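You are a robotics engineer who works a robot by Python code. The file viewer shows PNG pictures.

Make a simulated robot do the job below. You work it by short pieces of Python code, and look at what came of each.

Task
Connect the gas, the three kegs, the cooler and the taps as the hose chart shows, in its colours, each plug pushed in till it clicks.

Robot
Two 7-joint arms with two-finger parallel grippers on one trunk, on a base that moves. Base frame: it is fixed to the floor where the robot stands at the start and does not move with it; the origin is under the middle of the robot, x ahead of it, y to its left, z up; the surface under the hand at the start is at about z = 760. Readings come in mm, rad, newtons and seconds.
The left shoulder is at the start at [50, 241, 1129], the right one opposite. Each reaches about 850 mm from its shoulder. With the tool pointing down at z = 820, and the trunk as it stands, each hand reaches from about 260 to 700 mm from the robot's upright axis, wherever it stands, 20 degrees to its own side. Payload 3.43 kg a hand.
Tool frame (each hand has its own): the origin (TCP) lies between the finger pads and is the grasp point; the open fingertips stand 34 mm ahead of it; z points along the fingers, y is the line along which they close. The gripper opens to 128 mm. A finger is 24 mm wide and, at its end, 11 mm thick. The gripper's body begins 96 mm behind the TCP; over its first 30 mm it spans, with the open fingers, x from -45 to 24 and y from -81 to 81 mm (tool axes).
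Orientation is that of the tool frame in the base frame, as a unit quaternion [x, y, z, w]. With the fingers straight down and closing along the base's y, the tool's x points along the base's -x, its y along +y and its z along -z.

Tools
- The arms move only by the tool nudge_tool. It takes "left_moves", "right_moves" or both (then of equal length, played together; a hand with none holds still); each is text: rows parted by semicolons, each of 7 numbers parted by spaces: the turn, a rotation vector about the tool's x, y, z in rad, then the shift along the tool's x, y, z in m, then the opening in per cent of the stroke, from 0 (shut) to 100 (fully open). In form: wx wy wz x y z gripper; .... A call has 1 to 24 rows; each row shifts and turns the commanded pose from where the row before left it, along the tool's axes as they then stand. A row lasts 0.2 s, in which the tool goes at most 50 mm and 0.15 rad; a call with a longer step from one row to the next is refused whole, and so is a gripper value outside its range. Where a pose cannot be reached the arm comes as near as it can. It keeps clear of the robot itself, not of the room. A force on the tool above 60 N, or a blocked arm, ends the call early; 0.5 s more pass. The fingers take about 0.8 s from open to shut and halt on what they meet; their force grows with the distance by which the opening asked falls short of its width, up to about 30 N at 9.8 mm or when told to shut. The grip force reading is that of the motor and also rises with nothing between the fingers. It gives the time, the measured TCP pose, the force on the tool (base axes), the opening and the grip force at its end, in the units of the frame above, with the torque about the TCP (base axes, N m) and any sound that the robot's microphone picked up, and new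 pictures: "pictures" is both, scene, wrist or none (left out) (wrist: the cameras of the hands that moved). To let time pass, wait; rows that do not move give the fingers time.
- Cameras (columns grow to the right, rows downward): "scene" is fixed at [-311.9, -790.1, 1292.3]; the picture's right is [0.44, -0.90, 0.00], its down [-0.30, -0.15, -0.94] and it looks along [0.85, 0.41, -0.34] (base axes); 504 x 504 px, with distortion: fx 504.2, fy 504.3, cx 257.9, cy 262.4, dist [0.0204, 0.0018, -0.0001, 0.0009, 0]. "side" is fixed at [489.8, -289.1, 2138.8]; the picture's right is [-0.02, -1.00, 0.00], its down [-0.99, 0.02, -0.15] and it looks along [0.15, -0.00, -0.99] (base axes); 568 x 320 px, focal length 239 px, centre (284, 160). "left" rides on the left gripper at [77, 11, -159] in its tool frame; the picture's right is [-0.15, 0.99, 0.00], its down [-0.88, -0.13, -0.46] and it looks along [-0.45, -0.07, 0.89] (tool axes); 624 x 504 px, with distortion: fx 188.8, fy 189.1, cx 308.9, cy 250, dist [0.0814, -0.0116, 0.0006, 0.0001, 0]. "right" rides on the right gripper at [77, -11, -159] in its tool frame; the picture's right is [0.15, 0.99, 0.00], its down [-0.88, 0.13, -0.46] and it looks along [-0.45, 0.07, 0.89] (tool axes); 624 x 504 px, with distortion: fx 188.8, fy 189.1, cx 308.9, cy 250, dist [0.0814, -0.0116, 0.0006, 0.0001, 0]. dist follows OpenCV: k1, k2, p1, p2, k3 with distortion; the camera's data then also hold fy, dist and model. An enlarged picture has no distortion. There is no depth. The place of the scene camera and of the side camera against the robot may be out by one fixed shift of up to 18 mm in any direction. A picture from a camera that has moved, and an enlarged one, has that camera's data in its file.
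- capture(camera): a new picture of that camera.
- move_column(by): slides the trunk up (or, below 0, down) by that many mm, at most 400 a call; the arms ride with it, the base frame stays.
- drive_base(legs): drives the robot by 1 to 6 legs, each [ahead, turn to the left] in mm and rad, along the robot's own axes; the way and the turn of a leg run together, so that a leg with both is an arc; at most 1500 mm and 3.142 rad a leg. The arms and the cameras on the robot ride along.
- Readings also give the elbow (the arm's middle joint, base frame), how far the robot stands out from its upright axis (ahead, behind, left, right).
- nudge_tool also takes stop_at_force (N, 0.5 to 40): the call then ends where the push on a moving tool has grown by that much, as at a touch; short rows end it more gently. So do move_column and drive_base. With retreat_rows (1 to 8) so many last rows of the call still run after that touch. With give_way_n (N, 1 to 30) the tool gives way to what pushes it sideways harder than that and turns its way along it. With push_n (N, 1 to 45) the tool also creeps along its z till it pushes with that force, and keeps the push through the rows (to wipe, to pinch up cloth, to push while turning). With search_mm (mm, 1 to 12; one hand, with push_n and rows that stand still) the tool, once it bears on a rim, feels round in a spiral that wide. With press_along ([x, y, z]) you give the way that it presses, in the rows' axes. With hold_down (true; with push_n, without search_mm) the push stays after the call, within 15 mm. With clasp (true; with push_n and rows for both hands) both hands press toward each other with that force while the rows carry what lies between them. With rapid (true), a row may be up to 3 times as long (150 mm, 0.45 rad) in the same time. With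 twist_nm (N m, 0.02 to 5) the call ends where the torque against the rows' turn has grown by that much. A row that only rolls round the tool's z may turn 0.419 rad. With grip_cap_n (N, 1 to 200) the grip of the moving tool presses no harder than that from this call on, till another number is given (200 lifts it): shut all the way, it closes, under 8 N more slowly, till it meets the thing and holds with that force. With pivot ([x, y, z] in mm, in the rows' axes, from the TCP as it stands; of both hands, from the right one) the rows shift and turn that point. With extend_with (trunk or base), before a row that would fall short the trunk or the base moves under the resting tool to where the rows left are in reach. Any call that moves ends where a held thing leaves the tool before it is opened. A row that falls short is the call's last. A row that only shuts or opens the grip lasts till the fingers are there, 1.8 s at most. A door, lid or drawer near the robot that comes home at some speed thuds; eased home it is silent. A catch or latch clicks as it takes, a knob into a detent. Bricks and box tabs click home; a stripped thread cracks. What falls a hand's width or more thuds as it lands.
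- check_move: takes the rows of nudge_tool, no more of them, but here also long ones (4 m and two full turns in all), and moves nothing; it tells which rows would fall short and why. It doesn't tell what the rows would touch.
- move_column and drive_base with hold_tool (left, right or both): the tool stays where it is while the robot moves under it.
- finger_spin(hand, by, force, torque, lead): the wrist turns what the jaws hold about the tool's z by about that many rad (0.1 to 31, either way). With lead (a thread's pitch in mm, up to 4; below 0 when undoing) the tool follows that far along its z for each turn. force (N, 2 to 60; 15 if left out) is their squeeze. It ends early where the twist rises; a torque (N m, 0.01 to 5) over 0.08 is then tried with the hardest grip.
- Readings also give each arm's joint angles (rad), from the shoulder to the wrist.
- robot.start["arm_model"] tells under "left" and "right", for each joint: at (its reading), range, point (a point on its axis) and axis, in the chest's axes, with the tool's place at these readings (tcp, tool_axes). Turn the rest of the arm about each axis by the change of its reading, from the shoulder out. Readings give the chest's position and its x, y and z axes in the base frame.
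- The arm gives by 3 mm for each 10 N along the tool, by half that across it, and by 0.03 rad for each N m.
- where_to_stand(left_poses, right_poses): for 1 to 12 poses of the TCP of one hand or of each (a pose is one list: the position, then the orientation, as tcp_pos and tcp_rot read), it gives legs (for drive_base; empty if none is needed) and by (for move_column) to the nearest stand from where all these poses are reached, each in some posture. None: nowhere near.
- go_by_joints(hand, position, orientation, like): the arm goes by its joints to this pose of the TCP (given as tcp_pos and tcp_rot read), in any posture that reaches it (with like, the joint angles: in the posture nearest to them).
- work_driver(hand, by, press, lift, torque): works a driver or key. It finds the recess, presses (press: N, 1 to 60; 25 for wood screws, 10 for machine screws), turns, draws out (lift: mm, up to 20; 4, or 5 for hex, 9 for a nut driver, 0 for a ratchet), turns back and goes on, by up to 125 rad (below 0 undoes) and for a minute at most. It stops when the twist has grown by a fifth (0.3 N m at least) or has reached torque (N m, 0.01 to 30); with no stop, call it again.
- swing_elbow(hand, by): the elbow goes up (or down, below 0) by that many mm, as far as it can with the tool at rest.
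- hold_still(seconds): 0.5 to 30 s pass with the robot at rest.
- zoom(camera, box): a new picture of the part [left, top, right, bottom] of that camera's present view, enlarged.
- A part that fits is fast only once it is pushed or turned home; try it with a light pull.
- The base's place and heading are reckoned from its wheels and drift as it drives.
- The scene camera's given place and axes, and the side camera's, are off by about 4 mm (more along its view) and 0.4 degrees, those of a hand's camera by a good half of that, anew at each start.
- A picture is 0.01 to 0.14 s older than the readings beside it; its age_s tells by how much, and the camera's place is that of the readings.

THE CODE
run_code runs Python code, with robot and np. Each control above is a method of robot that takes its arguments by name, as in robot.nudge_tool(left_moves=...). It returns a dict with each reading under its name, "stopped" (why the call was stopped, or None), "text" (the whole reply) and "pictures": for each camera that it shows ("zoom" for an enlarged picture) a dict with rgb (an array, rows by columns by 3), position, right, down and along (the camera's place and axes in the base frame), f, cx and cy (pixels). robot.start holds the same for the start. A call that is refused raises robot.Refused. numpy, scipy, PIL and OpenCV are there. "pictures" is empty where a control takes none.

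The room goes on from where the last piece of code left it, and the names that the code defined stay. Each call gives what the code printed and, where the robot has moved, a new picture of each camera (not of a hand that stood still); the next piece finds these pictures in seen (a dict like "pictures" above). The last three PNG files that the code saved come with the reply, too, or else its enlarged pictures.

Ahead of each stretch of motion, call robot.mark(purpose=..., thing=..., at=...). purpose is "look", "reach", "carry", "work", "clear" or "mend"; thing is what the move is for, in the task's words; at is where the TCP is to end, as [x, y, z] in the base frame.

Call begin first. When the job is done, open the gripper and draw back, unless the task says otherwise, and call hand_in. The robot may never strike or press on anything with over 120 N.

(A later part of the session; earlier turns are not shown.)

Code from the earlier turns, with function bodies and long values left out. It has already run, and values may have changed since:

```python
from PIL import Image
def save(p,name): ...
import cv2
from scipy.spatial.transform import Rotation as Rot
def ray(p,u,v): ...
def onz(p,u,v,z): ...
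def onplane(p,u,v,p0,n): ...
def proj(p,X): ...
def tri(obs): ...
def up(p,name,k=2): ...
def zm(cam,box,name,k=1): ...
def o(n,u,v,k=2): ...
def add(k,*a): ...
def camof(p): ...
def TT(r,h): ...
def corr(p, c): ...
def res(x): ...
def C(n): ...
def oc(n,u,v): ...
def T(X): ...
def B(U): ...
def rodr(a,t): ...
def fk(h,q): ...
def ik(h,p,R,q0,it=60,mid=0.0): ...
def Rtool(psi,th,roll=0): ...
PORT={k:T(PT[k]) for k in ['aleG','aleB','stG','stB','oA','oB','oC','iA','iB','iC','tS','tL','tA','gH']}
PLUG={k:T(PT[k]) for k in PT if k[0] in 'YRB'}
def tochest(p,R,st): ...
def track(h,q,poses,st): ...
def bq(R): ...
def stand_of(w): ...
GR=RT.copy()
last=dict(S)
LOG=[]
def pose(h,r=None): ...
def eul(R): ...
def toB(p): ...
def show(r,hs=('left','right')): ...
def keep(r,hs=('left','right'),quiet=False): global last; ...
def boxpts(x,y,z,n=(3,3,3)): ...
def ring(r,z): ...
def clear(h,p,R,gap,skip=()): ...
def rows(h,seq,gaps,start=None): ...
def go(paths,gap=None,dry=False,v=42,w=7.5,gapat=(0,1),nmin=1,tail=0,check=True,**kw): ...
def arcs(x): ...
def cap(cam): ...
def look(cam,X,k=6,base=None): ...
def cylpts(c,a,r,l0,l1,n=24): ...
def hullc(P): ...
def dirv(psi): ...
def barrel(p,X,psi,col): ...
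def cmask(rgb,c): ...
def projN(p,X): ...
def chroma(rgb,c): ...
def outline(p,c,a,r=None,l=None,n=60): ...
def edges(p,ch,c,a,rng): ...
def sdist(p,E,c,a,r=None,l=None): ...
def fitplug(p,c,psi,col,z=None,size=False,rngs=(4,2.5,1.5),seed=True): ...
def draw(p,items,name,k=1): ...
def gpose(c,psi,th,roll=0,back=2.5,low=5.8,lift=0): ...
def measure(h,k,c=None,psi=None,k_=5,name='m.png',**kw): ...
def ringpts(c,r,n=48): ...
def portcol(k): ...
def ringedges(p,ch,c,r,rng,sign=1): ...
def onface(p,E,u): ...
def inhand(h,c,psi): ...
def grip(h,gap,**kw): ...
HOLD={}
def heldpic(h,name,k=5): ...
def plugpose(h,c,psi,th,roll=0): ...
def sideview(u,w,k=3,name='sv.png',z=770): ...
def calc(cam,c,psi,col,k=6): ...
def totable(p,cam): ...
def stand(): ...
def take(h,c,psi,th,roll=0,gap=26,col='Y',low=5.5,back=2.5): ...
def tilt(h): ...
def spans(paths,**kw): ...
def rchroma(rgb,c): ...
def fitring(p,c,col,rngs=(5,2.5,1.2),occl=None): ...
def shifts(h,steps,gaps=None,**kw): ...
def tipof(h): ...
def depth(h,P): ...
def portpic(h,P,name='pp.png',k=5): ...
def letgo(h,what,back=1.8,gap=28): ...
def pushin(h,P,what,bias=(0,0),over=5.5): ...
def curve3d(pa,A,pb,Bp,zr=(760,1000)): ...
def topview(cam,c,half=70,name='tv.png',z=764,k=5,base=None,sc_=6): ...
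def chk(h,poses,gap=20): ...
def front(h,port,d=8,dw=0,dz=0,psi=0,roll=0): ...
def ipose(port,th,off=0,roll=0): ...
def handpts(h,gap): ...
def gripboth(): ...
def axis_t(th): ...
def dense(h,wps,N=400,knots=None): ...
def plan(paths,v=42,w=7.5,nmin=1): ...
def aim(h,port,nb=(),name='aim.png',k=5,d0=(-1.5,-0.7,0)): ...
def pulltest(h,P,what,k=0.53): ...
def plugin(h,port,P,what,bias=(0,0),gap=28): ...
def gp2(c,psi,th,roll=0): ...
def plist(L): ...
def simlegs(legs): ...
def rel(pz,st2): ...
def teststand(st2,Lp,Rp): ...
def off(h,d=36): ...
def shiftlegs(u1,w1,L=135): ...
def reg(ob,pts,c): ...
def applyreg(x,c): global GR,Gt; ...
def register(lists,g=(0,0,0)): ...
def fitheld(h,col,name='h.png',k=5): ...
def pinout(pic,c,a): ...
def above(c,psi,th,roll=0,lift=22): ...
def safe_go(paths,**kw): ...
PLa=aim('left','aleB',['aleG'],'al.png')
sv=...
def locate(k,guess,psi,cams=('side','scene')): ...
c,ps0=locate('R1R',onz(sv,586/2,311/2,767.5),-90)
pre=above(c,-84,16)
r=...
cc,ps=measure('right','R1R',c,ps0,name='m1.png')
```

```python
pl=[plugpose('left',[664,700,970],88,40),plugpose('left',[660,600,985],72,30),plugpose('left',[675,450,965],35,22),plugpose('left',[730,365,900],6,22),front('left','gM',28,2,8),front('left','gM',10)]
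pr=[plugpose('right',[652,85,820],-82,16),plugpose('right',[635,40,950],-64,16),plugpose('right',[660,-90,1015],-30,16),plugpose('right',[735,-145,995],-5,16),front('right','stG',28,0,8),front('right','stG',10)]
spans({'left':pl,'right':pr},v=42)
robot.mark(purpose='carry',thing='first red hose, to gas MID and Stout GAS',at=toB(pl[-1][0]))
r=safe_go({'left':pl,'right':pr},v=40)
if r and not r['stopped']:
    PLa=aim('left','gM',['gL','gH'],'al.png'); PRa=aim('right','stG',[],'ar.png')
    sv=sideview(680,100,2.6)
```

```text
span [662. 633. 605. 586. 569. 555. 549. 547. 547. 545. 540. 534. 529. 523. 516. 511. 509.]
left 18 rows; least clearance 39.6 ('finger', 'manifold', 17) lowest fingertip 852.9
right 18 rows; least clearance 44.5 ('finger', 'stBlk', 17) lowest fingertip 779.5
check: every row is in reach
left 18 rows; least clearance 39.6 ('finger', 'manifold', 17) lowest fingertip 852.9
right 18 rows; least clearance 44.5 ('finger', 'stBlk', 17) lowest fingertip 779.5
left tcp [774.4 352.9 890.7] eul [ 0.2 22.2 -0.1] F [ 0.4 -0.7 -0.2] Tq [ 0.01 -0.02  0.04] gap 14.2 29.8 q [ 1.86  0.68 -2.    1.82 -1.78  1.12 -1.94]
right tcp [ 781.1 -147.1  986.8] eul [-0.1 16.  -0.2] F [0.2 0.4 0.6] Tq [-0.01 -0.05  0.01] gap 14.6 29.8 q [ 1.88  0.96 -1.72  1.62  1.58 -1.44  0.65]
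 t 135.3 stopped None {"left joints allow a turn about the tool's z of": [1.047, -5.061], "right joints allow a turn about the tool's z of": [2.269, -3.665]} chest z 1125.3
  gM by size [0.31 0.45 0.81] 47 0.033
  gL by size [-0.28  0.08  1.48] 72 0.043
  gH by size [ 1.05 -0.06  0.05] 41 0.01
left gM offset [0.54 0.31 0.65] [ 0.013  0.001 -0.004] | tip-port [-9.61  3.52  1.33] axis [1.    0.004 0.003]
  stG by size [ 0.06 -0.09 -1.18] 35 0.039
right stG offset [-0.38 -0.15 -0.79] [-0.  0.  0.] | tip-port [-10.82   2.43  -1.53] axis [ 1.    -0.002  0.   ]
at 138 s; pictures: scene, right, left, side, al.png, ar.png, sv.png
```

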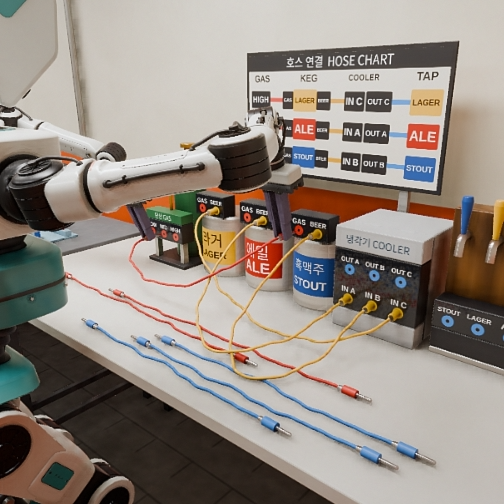

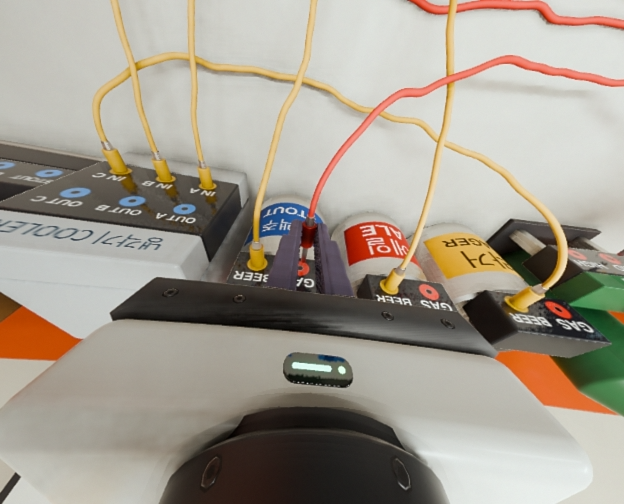

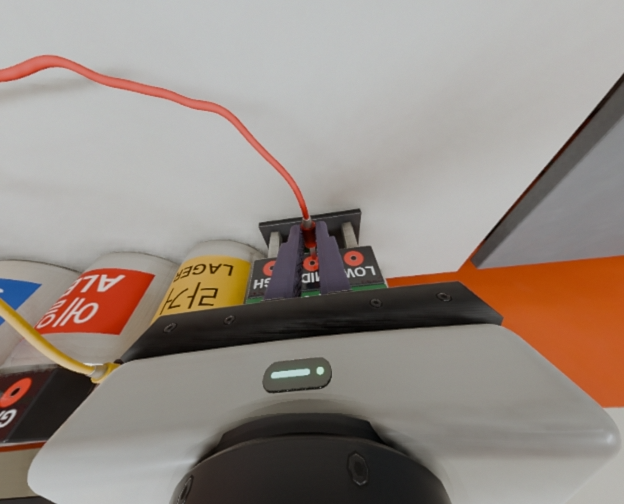

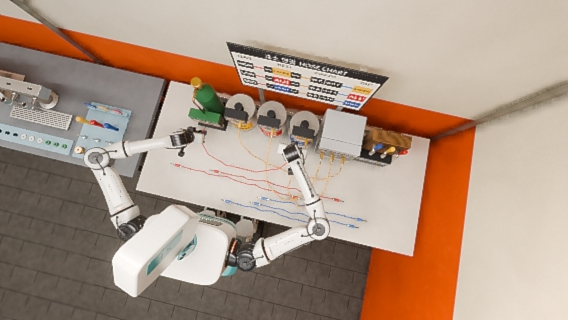

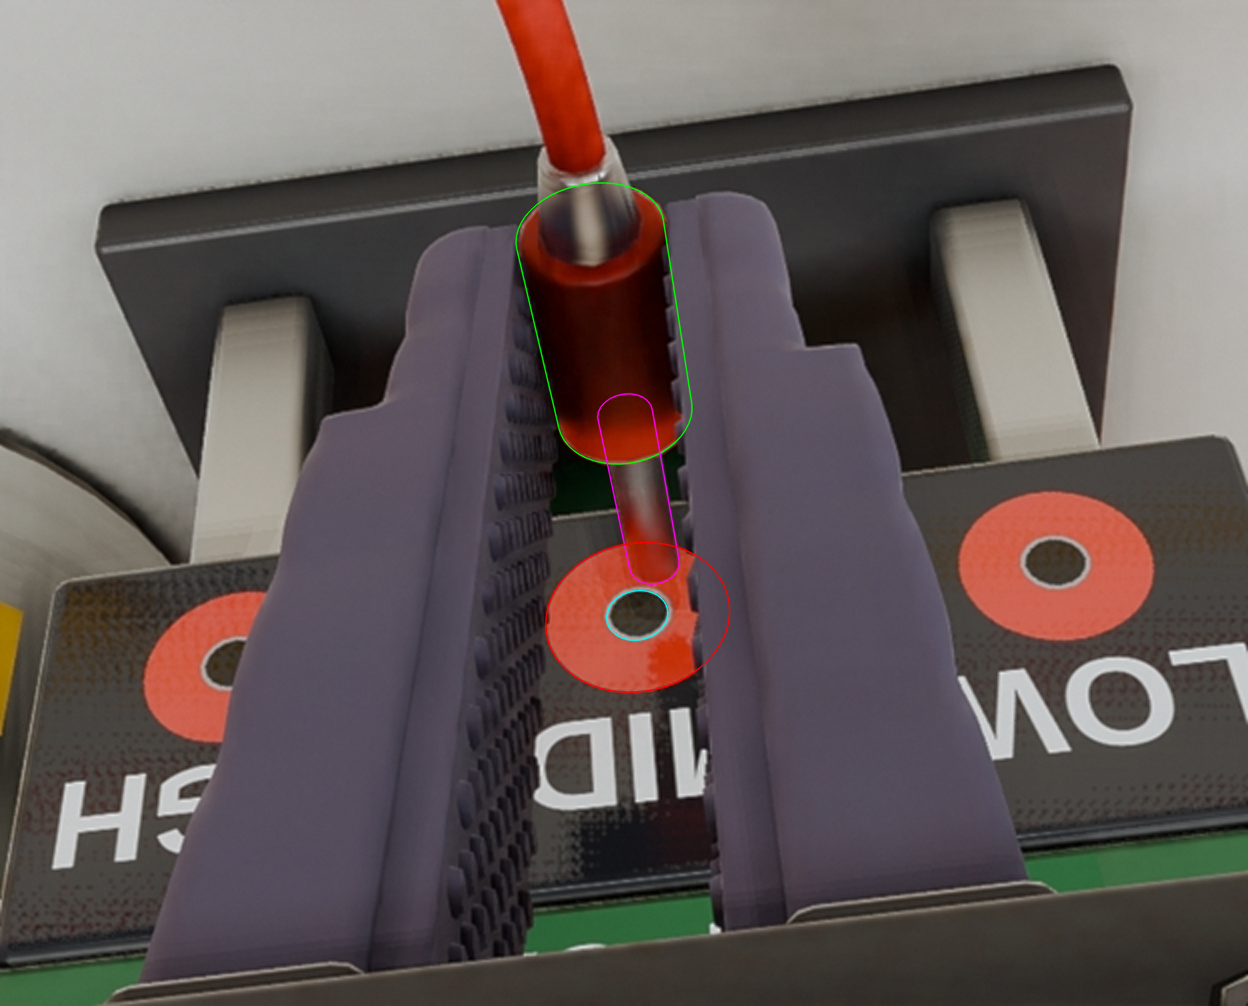

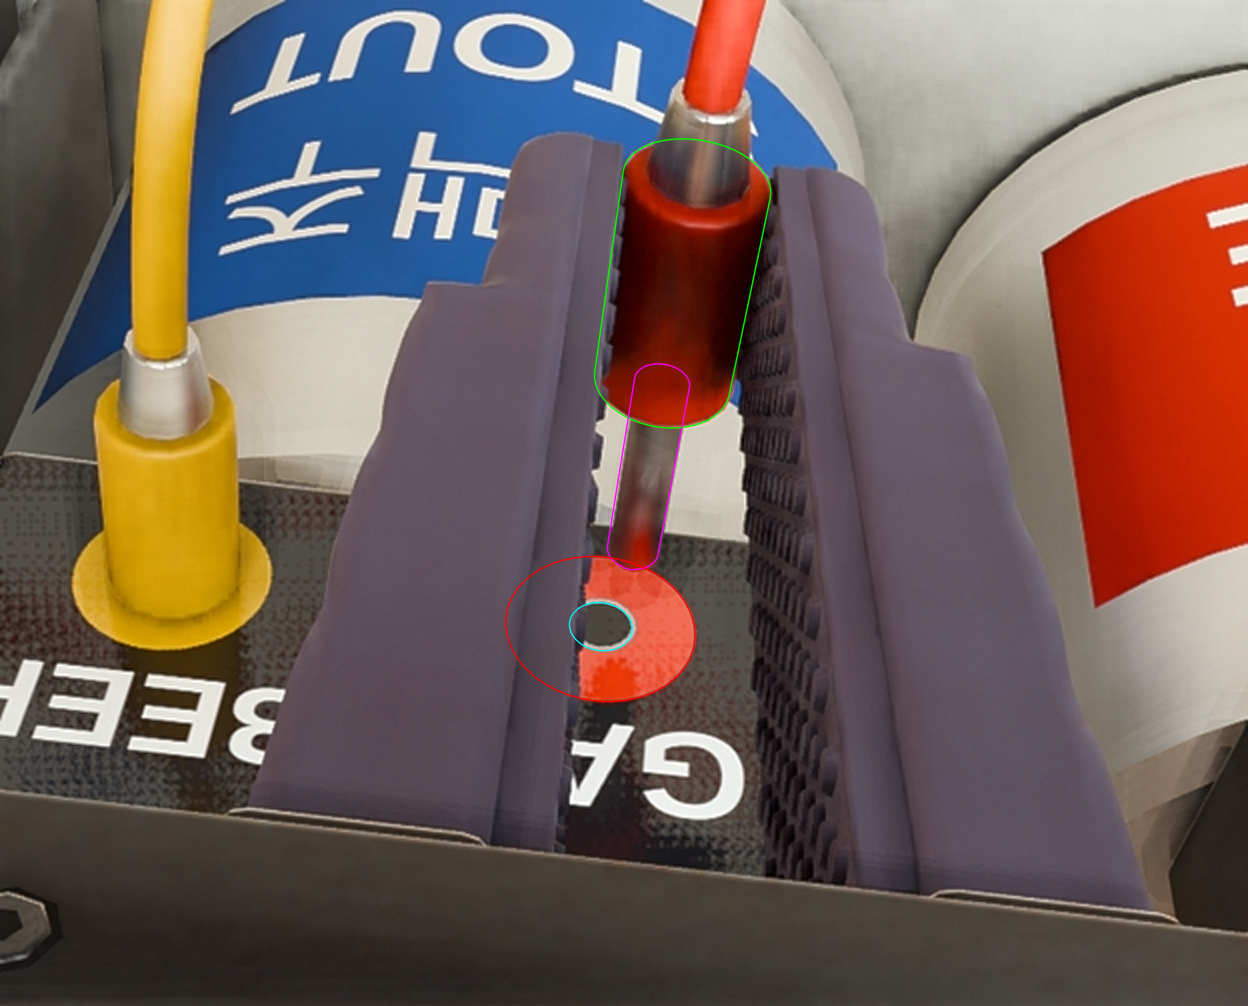

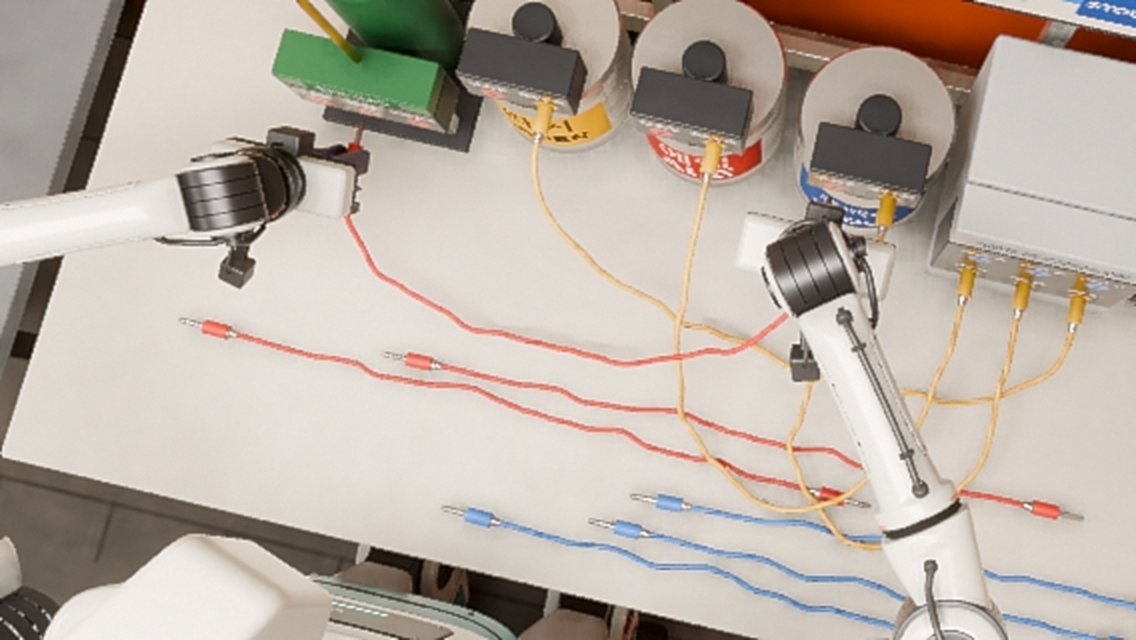

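```python
if plugin('left','gM',PLa,'red plug, gas MID',(0.2,0.0)):
    PRa=aim('right','stG',['stB'],'ar.png',d0=(-0.5,0,0))
    plugin('right','stG',PRa,'red plug, Stout keg GAS',(0,0))
sv=sideview(650,50,2.2)
```

```text
left tcp [784.3 347.9 888.6] eul [-0.  22.1 -0.1] F [-1.3  1.3 -0.3] Tq [ 0.04 -0.01  0.12] gap 14.2 29.9 q [ 1.84  0.65 -1.99  1.77 -1.77  1.12 -1.96]
 t 139.7 stopped stopped in row 6 (left hand): the force on the tool changed by as much as was asked; the commanded pose now lies on the row's line, as far along as the tool got {"left joints allow a turn about the tool's z of": [1.047, -5.061], 'stopped in row 6 (left hand)': "the force on the tool changed by as much as was asked; the commanded pose now lies on the row's line, as far along as the tool got"} chest z 1125.3
   tip - port [ 0.2 -1.6 -0.9]
met something early
NO SNAP at gM
at 140 s; pictures: scene, left, side, gM.png, sv.png
```

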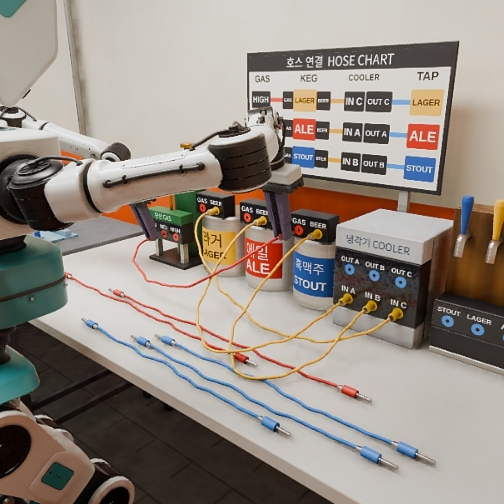

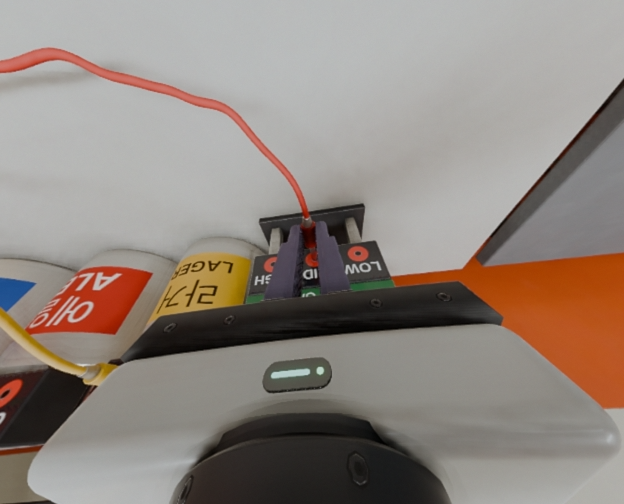

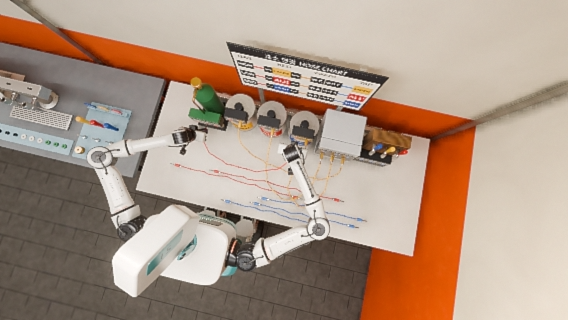

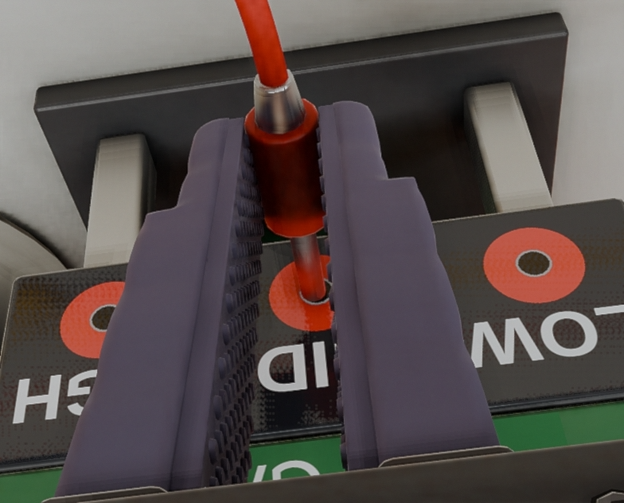

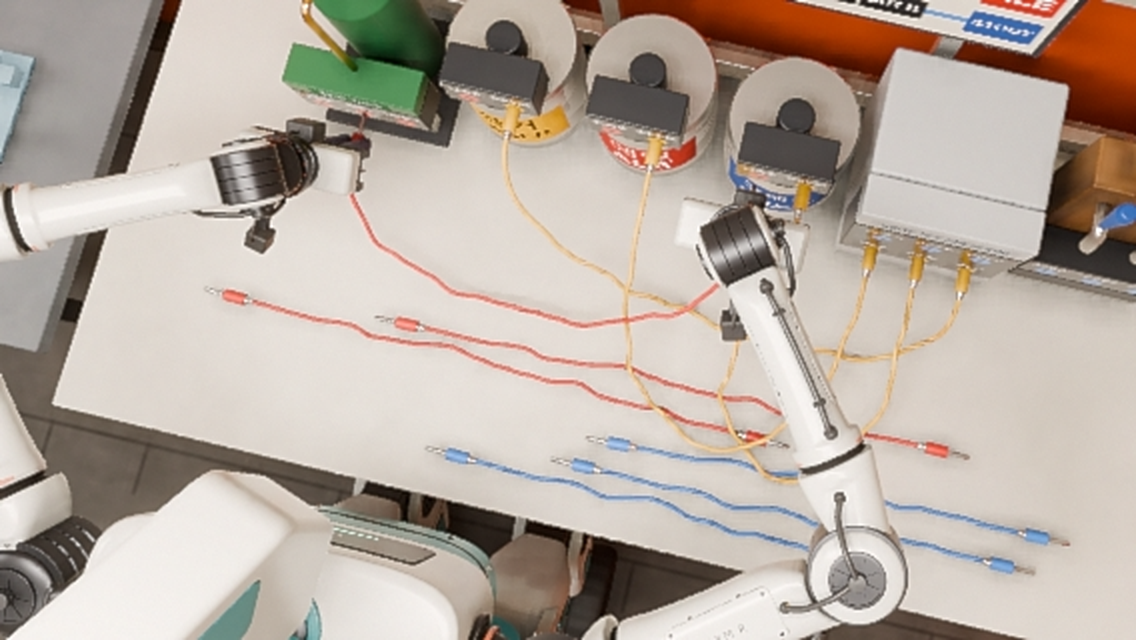

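```python
PLa=aim('left','gM',['gL','gH'],'al.png',d0=(0.5,0.3,0.5))
```

```text
gM by size [ 1.14 -0.57 -0.61] 40 0.036
  gL by size [-0.22 -0.55  0.57] 72 0.045
  gH by size [ 0.81 -0.77 -0.47] 40 0.006
left gM offset [ 0.14 -0.46  0.19] [ 0.001  0.001 -0.001] | tip-port [ 0.63 -0.86 -0.42] axis [ 1.    -0.     0.001]
at 141 s; pictures: al.png
```

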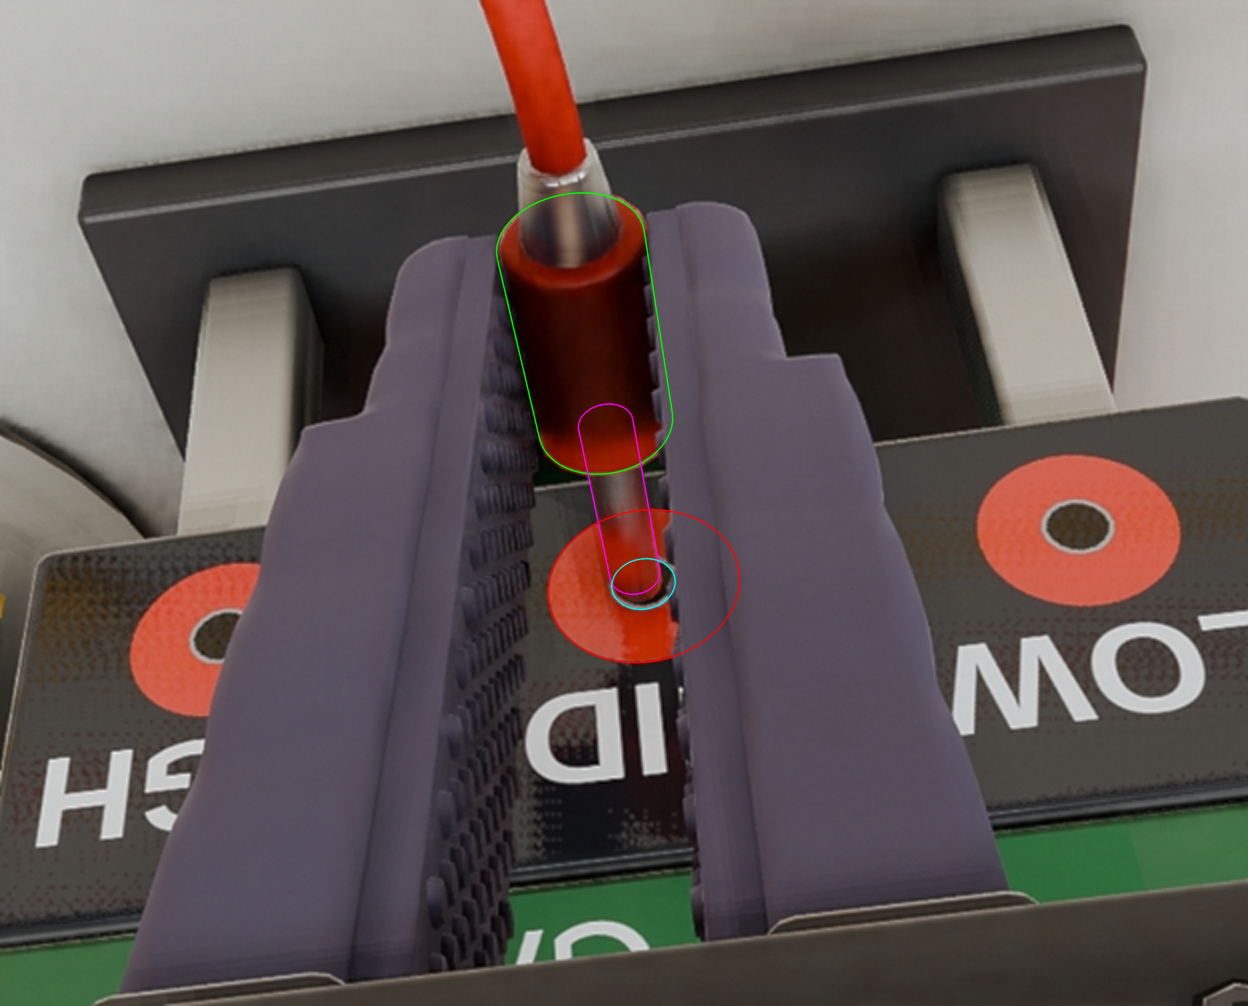

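```python
def pushin(h,P,what,bias=(0,0),over=5.5):
    d=tipof(h)-P; robot.mark(purpose='work',thing=what,at=toB(pose(h)[0]-d+[30,0,0]))
    first=-d[0]-2.5 if d[0]<-3 else (-0.5 if d[0]>-1 else 0.0); rest=14-(d[0]+first)
    r=shifts(h,[[first,-d[1]+bias[0],-d[2]+bias[1]],[1.0,0,0],[2,0,0]]+[[(rest-3)/4,0,0]]*4,stop_at_force=8); depth(h,P)
    if r['stopped']: print('met something early'); return r
    F=GR.T@np.array(r[h+'_ft_force']); n=6; side=np.where(np.abs(F[1:])>1.5,np.clip(F[1:]*0.2,-1,1),0)
    r=shifts(h,[[4,*side]]+[[(16+over-4)/n,0,0]]*n,stop_at_force=28); depth(h,P); return r
ok=plugin('left','gM',PLa,'red plug, gas MID',(0.2,-0.3))
if ok:
    PRa=aim('right','stG',['stB'],'ar.png',d0=(-0.5,0,0))
```

```text
left tcp [794.3 348.6 889.3] eul [ 0.1 21.9  0.1] F [-1.1  0.6  1.3] Tq [0.04 0.02 0.06] gap 14.2 30.3 q [ 1.84  0.64 -1.98  1.72 -1.75  1.12 -1.99]
 t 143.0 stopped stopped in row 7 (left hand): the force on the tool changed by as much as was asked; the commanded pose now lies on the row's line, as far along as the tool got {"left joints allow a turn about the tool's z of": [1.047, -5.061], 'stopped in row 7 (left hand)': "the force on the tool changed by as much as was asked; the commanded pose now lies on the row's line, as far along as the tool got"} chest z 1125.3
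   tip - port [10.6  0.   0.1]
met something early
NO SNAP at gM
at 143 s; pictures: scene, left, side, gM.png
```

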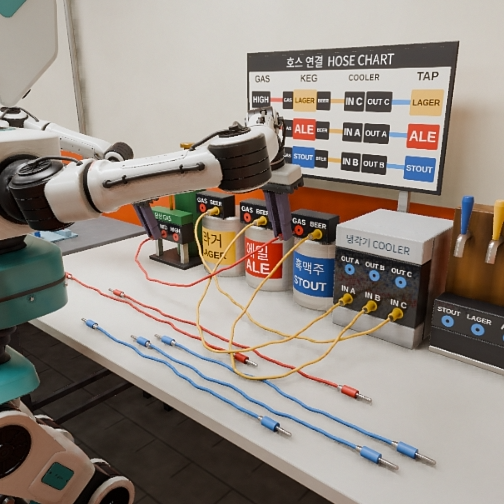

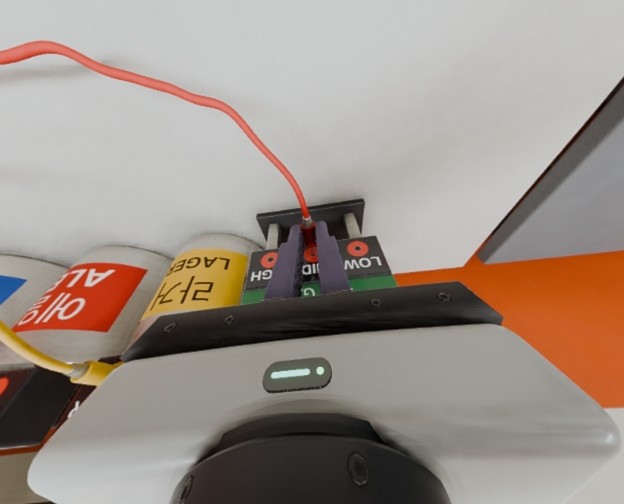

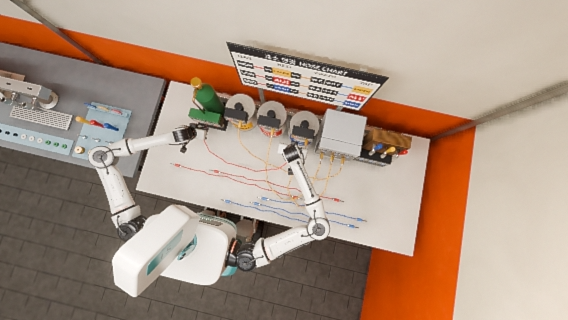

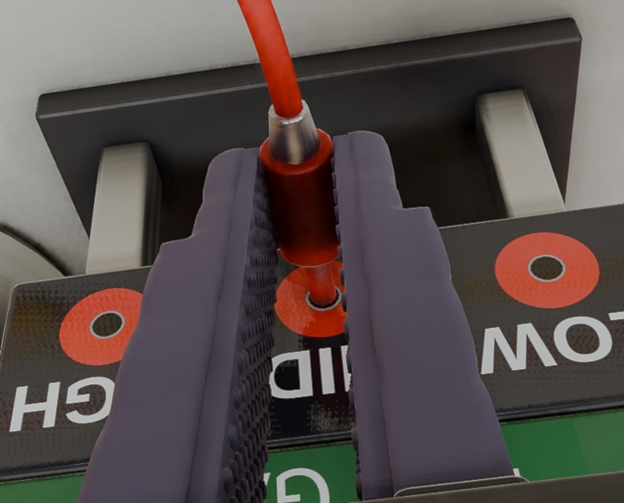

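```python
def pushin(h,P,what,bias=(0,0),over=6):
    d=tipof(h)-P; robot.mark(purpose='work',thing=what,at=toB(pose(h)[0]-d+[30,0,0])); r=last
    if d[0]<6:
        first=-d[0]-2.5 if d[0]<-3 else (-0.5 if d[0]>-1 else 0.0); rest=11-(d[0]+first)
        r=shifts(h,[[first,-d[1]+bias[0],-d[2]+bias[1]],[1.0,0,0],[2,0,0]]+[[(rest-3)/3,0,0]]*3,stop_at_force=10); d=depth(h,P)
        if d[0]<5: print('on the rim'); return r
    F=GR.T@np.array(r[h+'_ft_force']); side=np.where(np.abs(F[1:])>1.5,np.clip(F[1:]*0.2,-1,1),0)
    todo=30+over-d[0]-0.45*max(-F[0],0); n=int(np.ceil((todo-4)/3.2))
    r=shifts(h,[[4,*side]]+[[(todo-4)/n,0,0]]*n,stop_at_force=28); depth(h,P); return r
ok=plugin('left','gM',PLa,'red plug, gas MID')
if ok:
    PRa=aim('right','stG',['stB'],'ar.png',d0=(-0.5,0,0))
```

```text
left tcp [811.1 347.3 889.3] eul [ 0.1 20.9  0.1] F [-16.    1.6   6.3] Tq [0.1  0.49 0.08] gap 14.2 29.8 q [ 1.82  0.6  -1.96  1.62 -1.7   1.12 -2.07]
 t 145.3 stopped None {"left joints allow a turn about the tool's z of": [0.873, -5.061]} chest z 1125.7
   tip - port [26.8 -1.3 -0.9]
NO SNAP at gM
at 145 s; pictures: scene, left, side, gM.png
```

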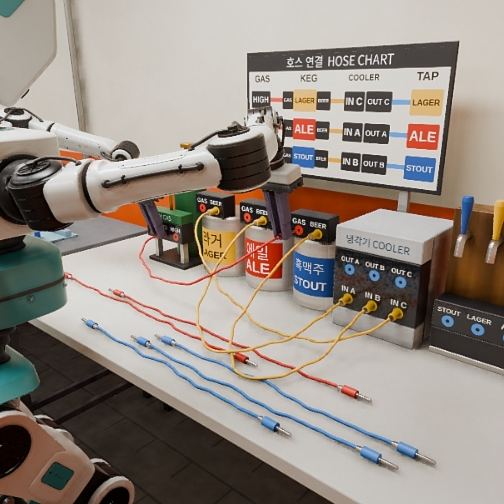

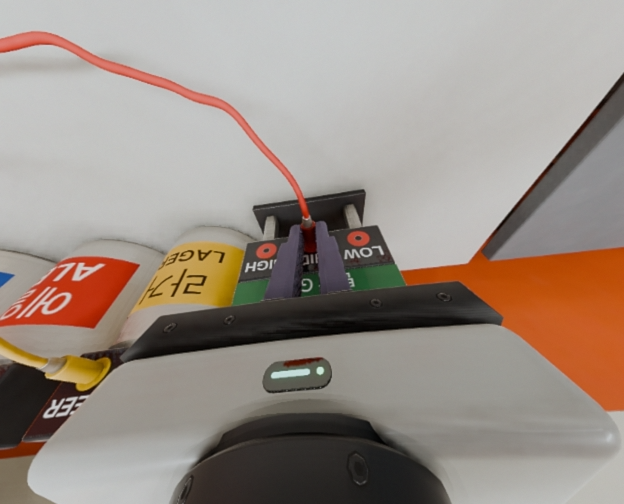

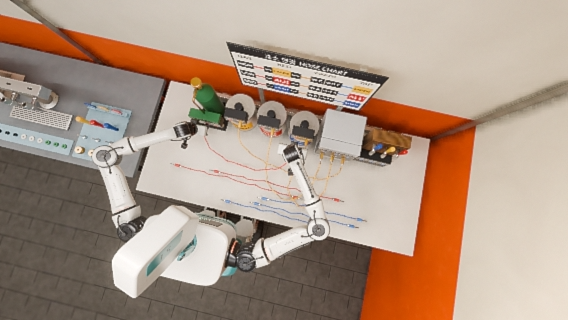

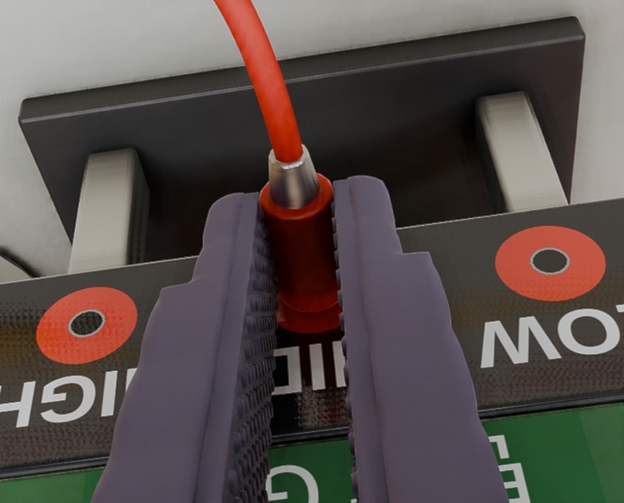

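```python
r=shifts('left',[[1.2,0.3,1.4],[1.2,0,0.3],[1.2,0,0],[0.8,0,0]],stop_at_force=14); depth('left',PLa); portpic('left',PLa)
```

```text
left tcp [813.1 348.1 890.3] eul [-0.2 20.4  0.1] F [-23.    1.6   3.2] Tq [0.01 0.64 0.03] gap 14.2 29.6 q [ 1.81  0.6  -1.96  1.6  -1.69  1.12 -2.09]
 t 146.7 stopped None {"left joints allow a turn about the tool's z of": [0.873, -5.061]} chest z 1125.1
   tip - port [28.5 -0.8 -0.4]
at 147 s; pictures: scene, side, pp.png
```

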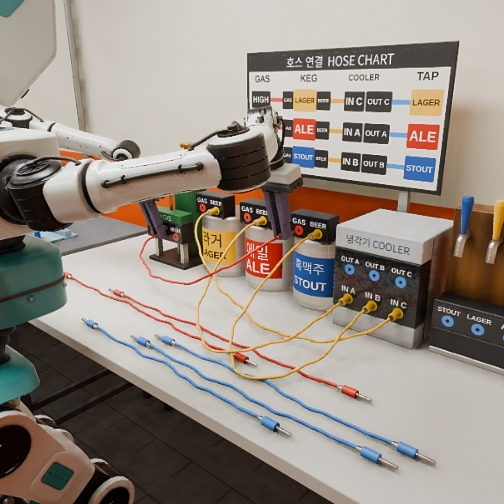

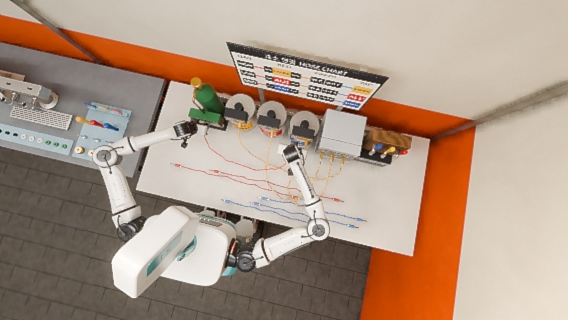

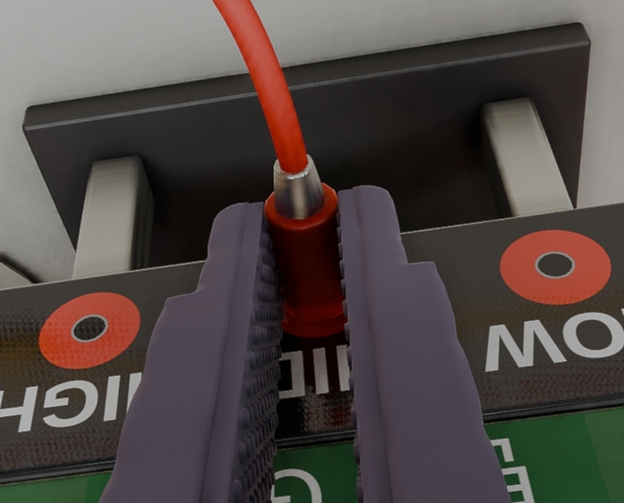

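```python
print([ (l['time_s'],l.get('heard')) for l in LOG[-6:]])
keepH=HOLD['left']
Pn=aim('left','gM',['gL','gH'],'al.png',k=6,d0=(0,-0.5,0))
pic=look('left',PORT['gM']-[8,0,0],6); im=np.asarray(pic['rgb']).astype(float); im=(255*(im/255)**0.5).astype(np.uint8)
u,v=proj(pic,PORT['gM']-[12,0,0]).astype(int); Image.fromarray(im[max(v-130,0):v+110,u-120:u+120]).resize((960,960),Image.LANCZOS).save('v1.png')
up(look('side',PORT['gM']-[10,0,0],6),'v2.png',2)
```

```text
[(131.1, None), (135.3, None), (139.7, None), (143.0, None), (145.3, None), (146.7, None)]
  gM by size [ 4.61 -1.52 -4.43] 16 0.044
  gL by size [ 0.03 -1.27  0.08] 72 0.039
  gH by size [-0.43 -0.92 -0.03] 72 0.039
left gM offset [ 0.27 -1.16 -0.43] [ 0.017  0.003 -0.003] | tip-port [28.35 -0.08  0.26] axis [ 1.    -0.003 -0.028]
at 147 s; pictures: al.png, v1.png, v2.png
```

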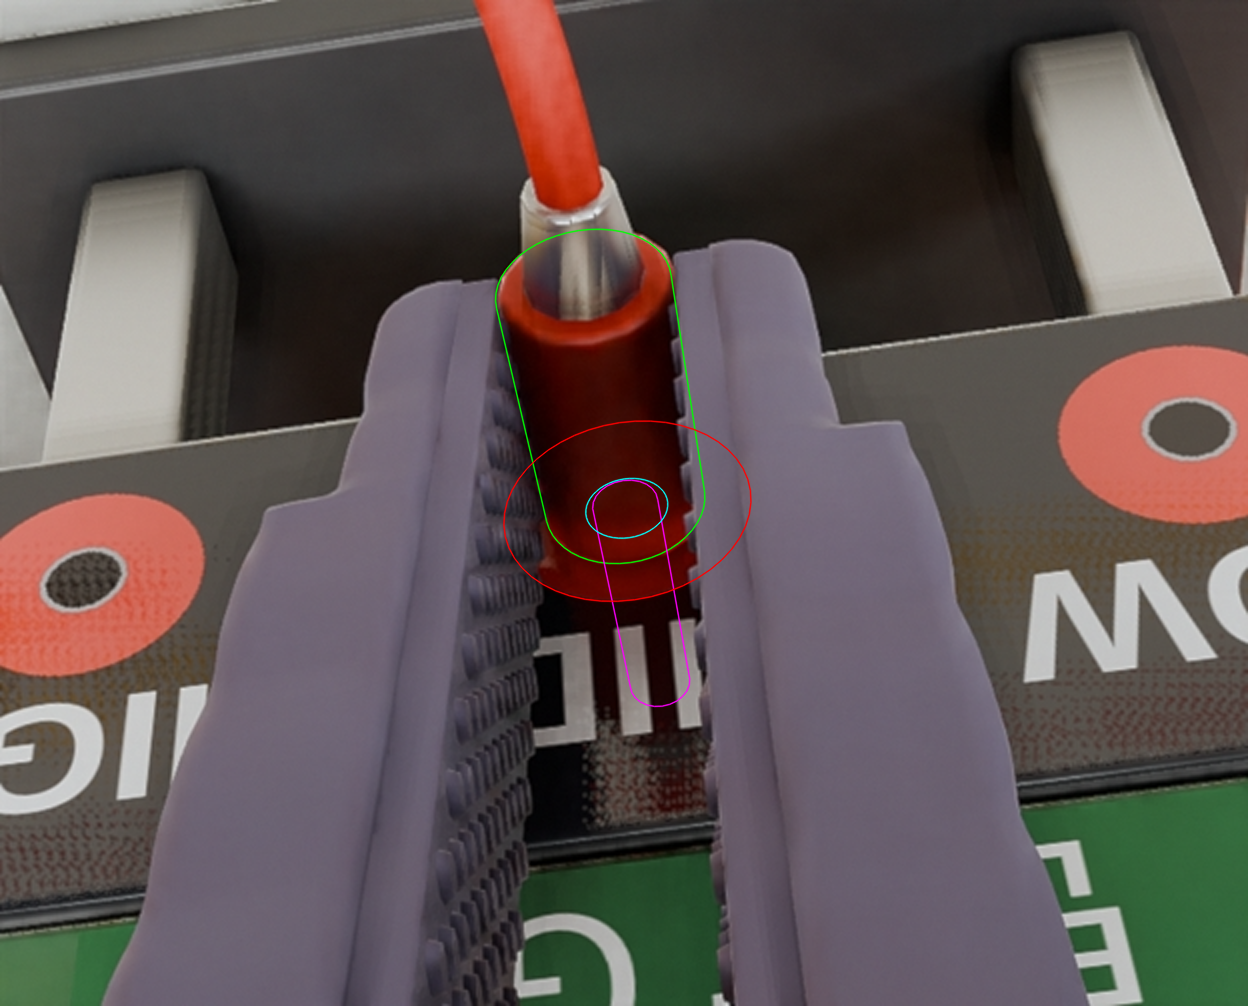

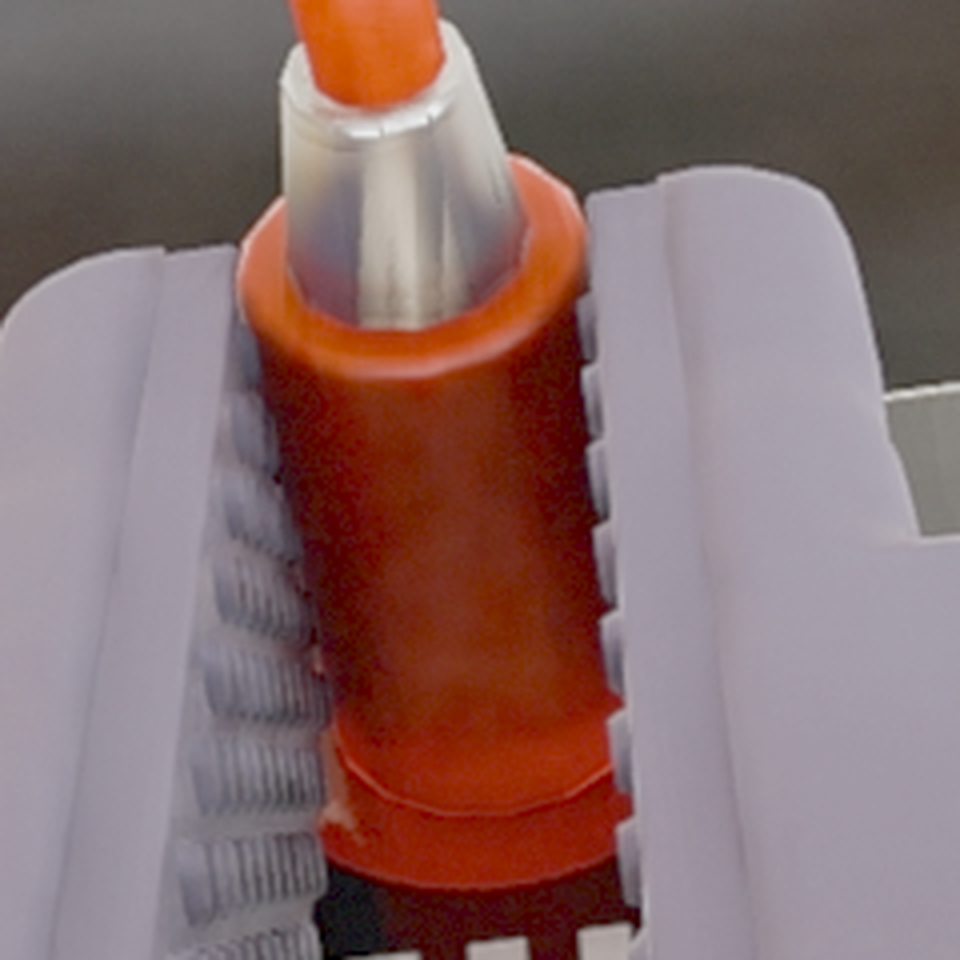

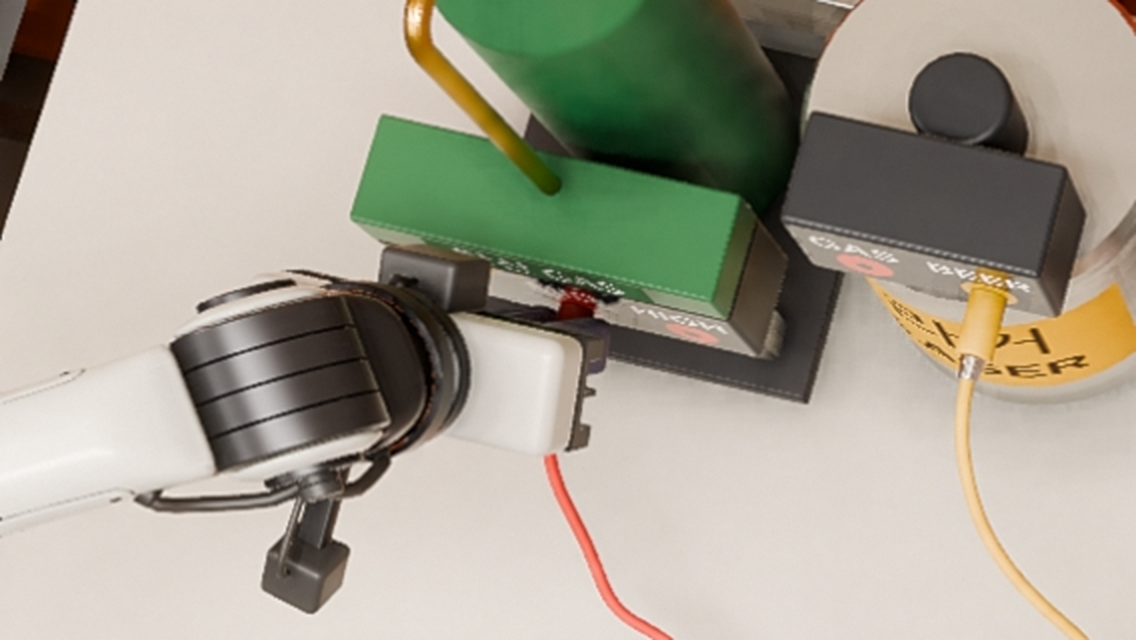

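```python
p,R=pose('left'); cen=p+R@HOLD['left'][0]; seq=[]
for s in (0.33,0.66,1.0):
    Rw=Rot.from_euler('y',-1.5*s,degrees=True).as_matrix(); seq.append((cen+Rw@(p-cen)+[2.5*s,0.3*s,0.4*s],Rw@R))
print(eul(R),eul(seq[-1][1]))
r=keep(robot.nudge_tool(left_moves='; '.join(rows('left',seq+seq[-1:]*2,[0]*5)),stop_at_force=12),['left']); depth('left',PLa)
print(robot.capture(camera='left')['text'])
def gappic(h,port,name):
    pic=look(h,PORT[port]-[8,0,0],6); im=np.asarray(pic['rgb']).astype(float); im=(255*(im/255)**0.5).astype(np.uint8)
    u,v=proj(pic,PORT[port]-[12,0,0]).astype(int); Image.fromarray(im[max(v-130,0):v+110,u-120:u+120]).resize((960,960),Image.LANCZOS).save(name)
gappic('left','gM','v1.png')
```

```text
[-0.178 20.412  0.1  ] [-0.176 21.912  0.105]
left tcp [812.8 347.9 890.1] eul [-0.1 21.1  0.2] F [-26.6   1.3   5. ] Tq [0.03 0.78 0.04] gap 14.2 29.8 q [ 1.81  0.6  -1.96  1.61 -1.71  1.12 -2.07]
 t 147.8 stopped None {'left_mean force': [-25.35, 7.85, 4.44], 'right_mean force': [0.31, -0.15, 0.23], "left joints allow a turn about the tool's z of": [0.873, -5.236]} chest z 1125.1
   tip - port [28.6 -0.8  0.1]
taken
at 148 s; pictures: scene, side, v1.png
```

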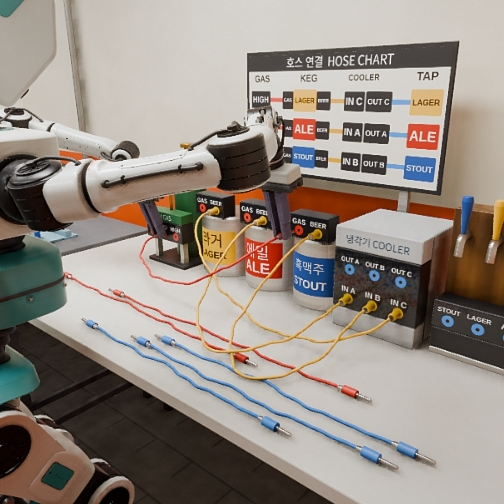

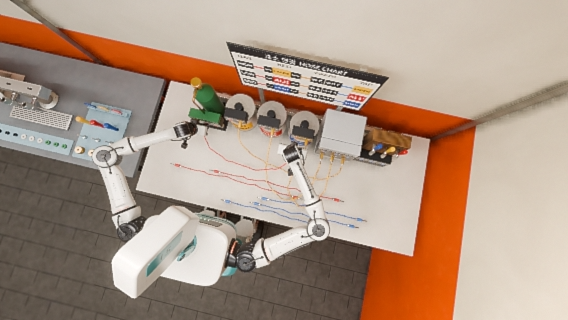

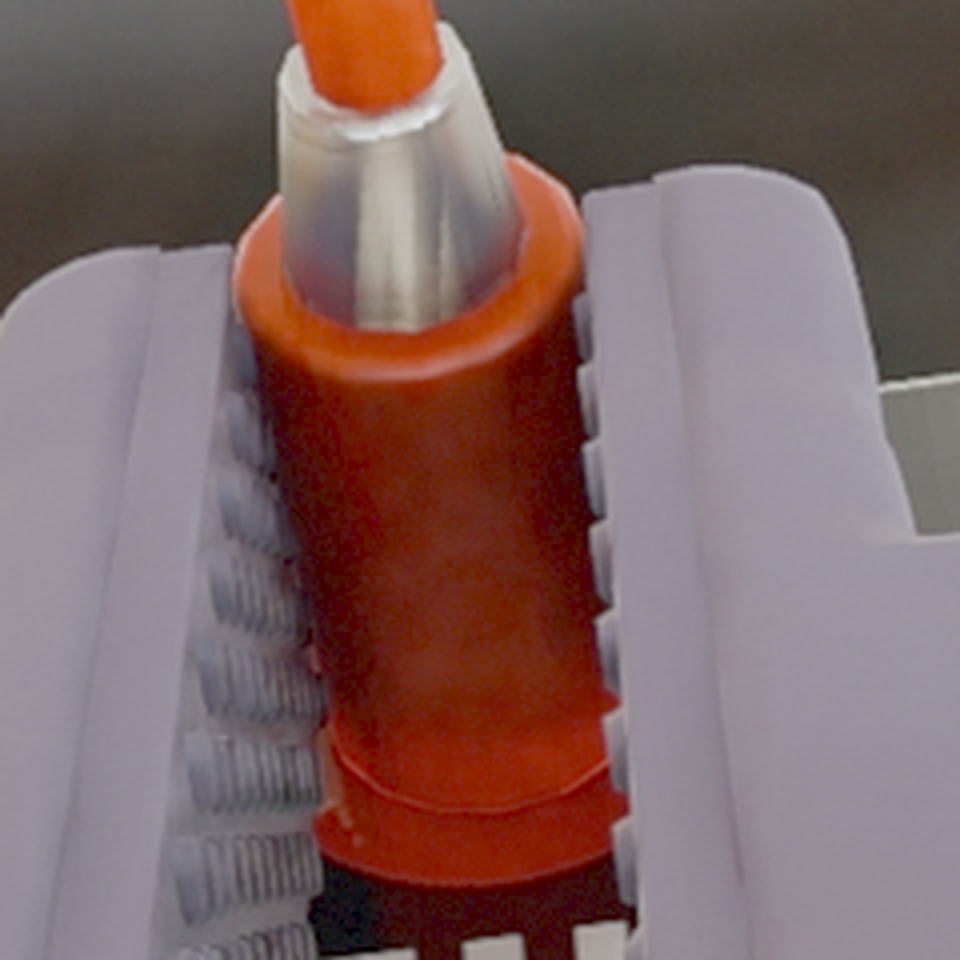

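```python
portpic('left',PLa,'now.png')
tiles=[]
for n in ['aleB.png','stB.png','iA.png','now.png','gM.png','iB.png']:
    im=np.asarray(Image.open(n)).astype(float); im=(255*(im/255)**0.55).astype(np.uint8)
    t=np.array(Image.fromarray(im[270:360,262:362]).resize((500,450),Image.BICUBIC)); cv2.putText(t,n,(5,20),0,0.7,(255,255,255),2); tiles.append(t)
Image.fromarray(np.vstack([np.hstack(tiles[:3]),np.hstack(tiles[3:])])).save('cmp.png')
```

```text
at 148 s; pictures: now.png, cmp.png
```

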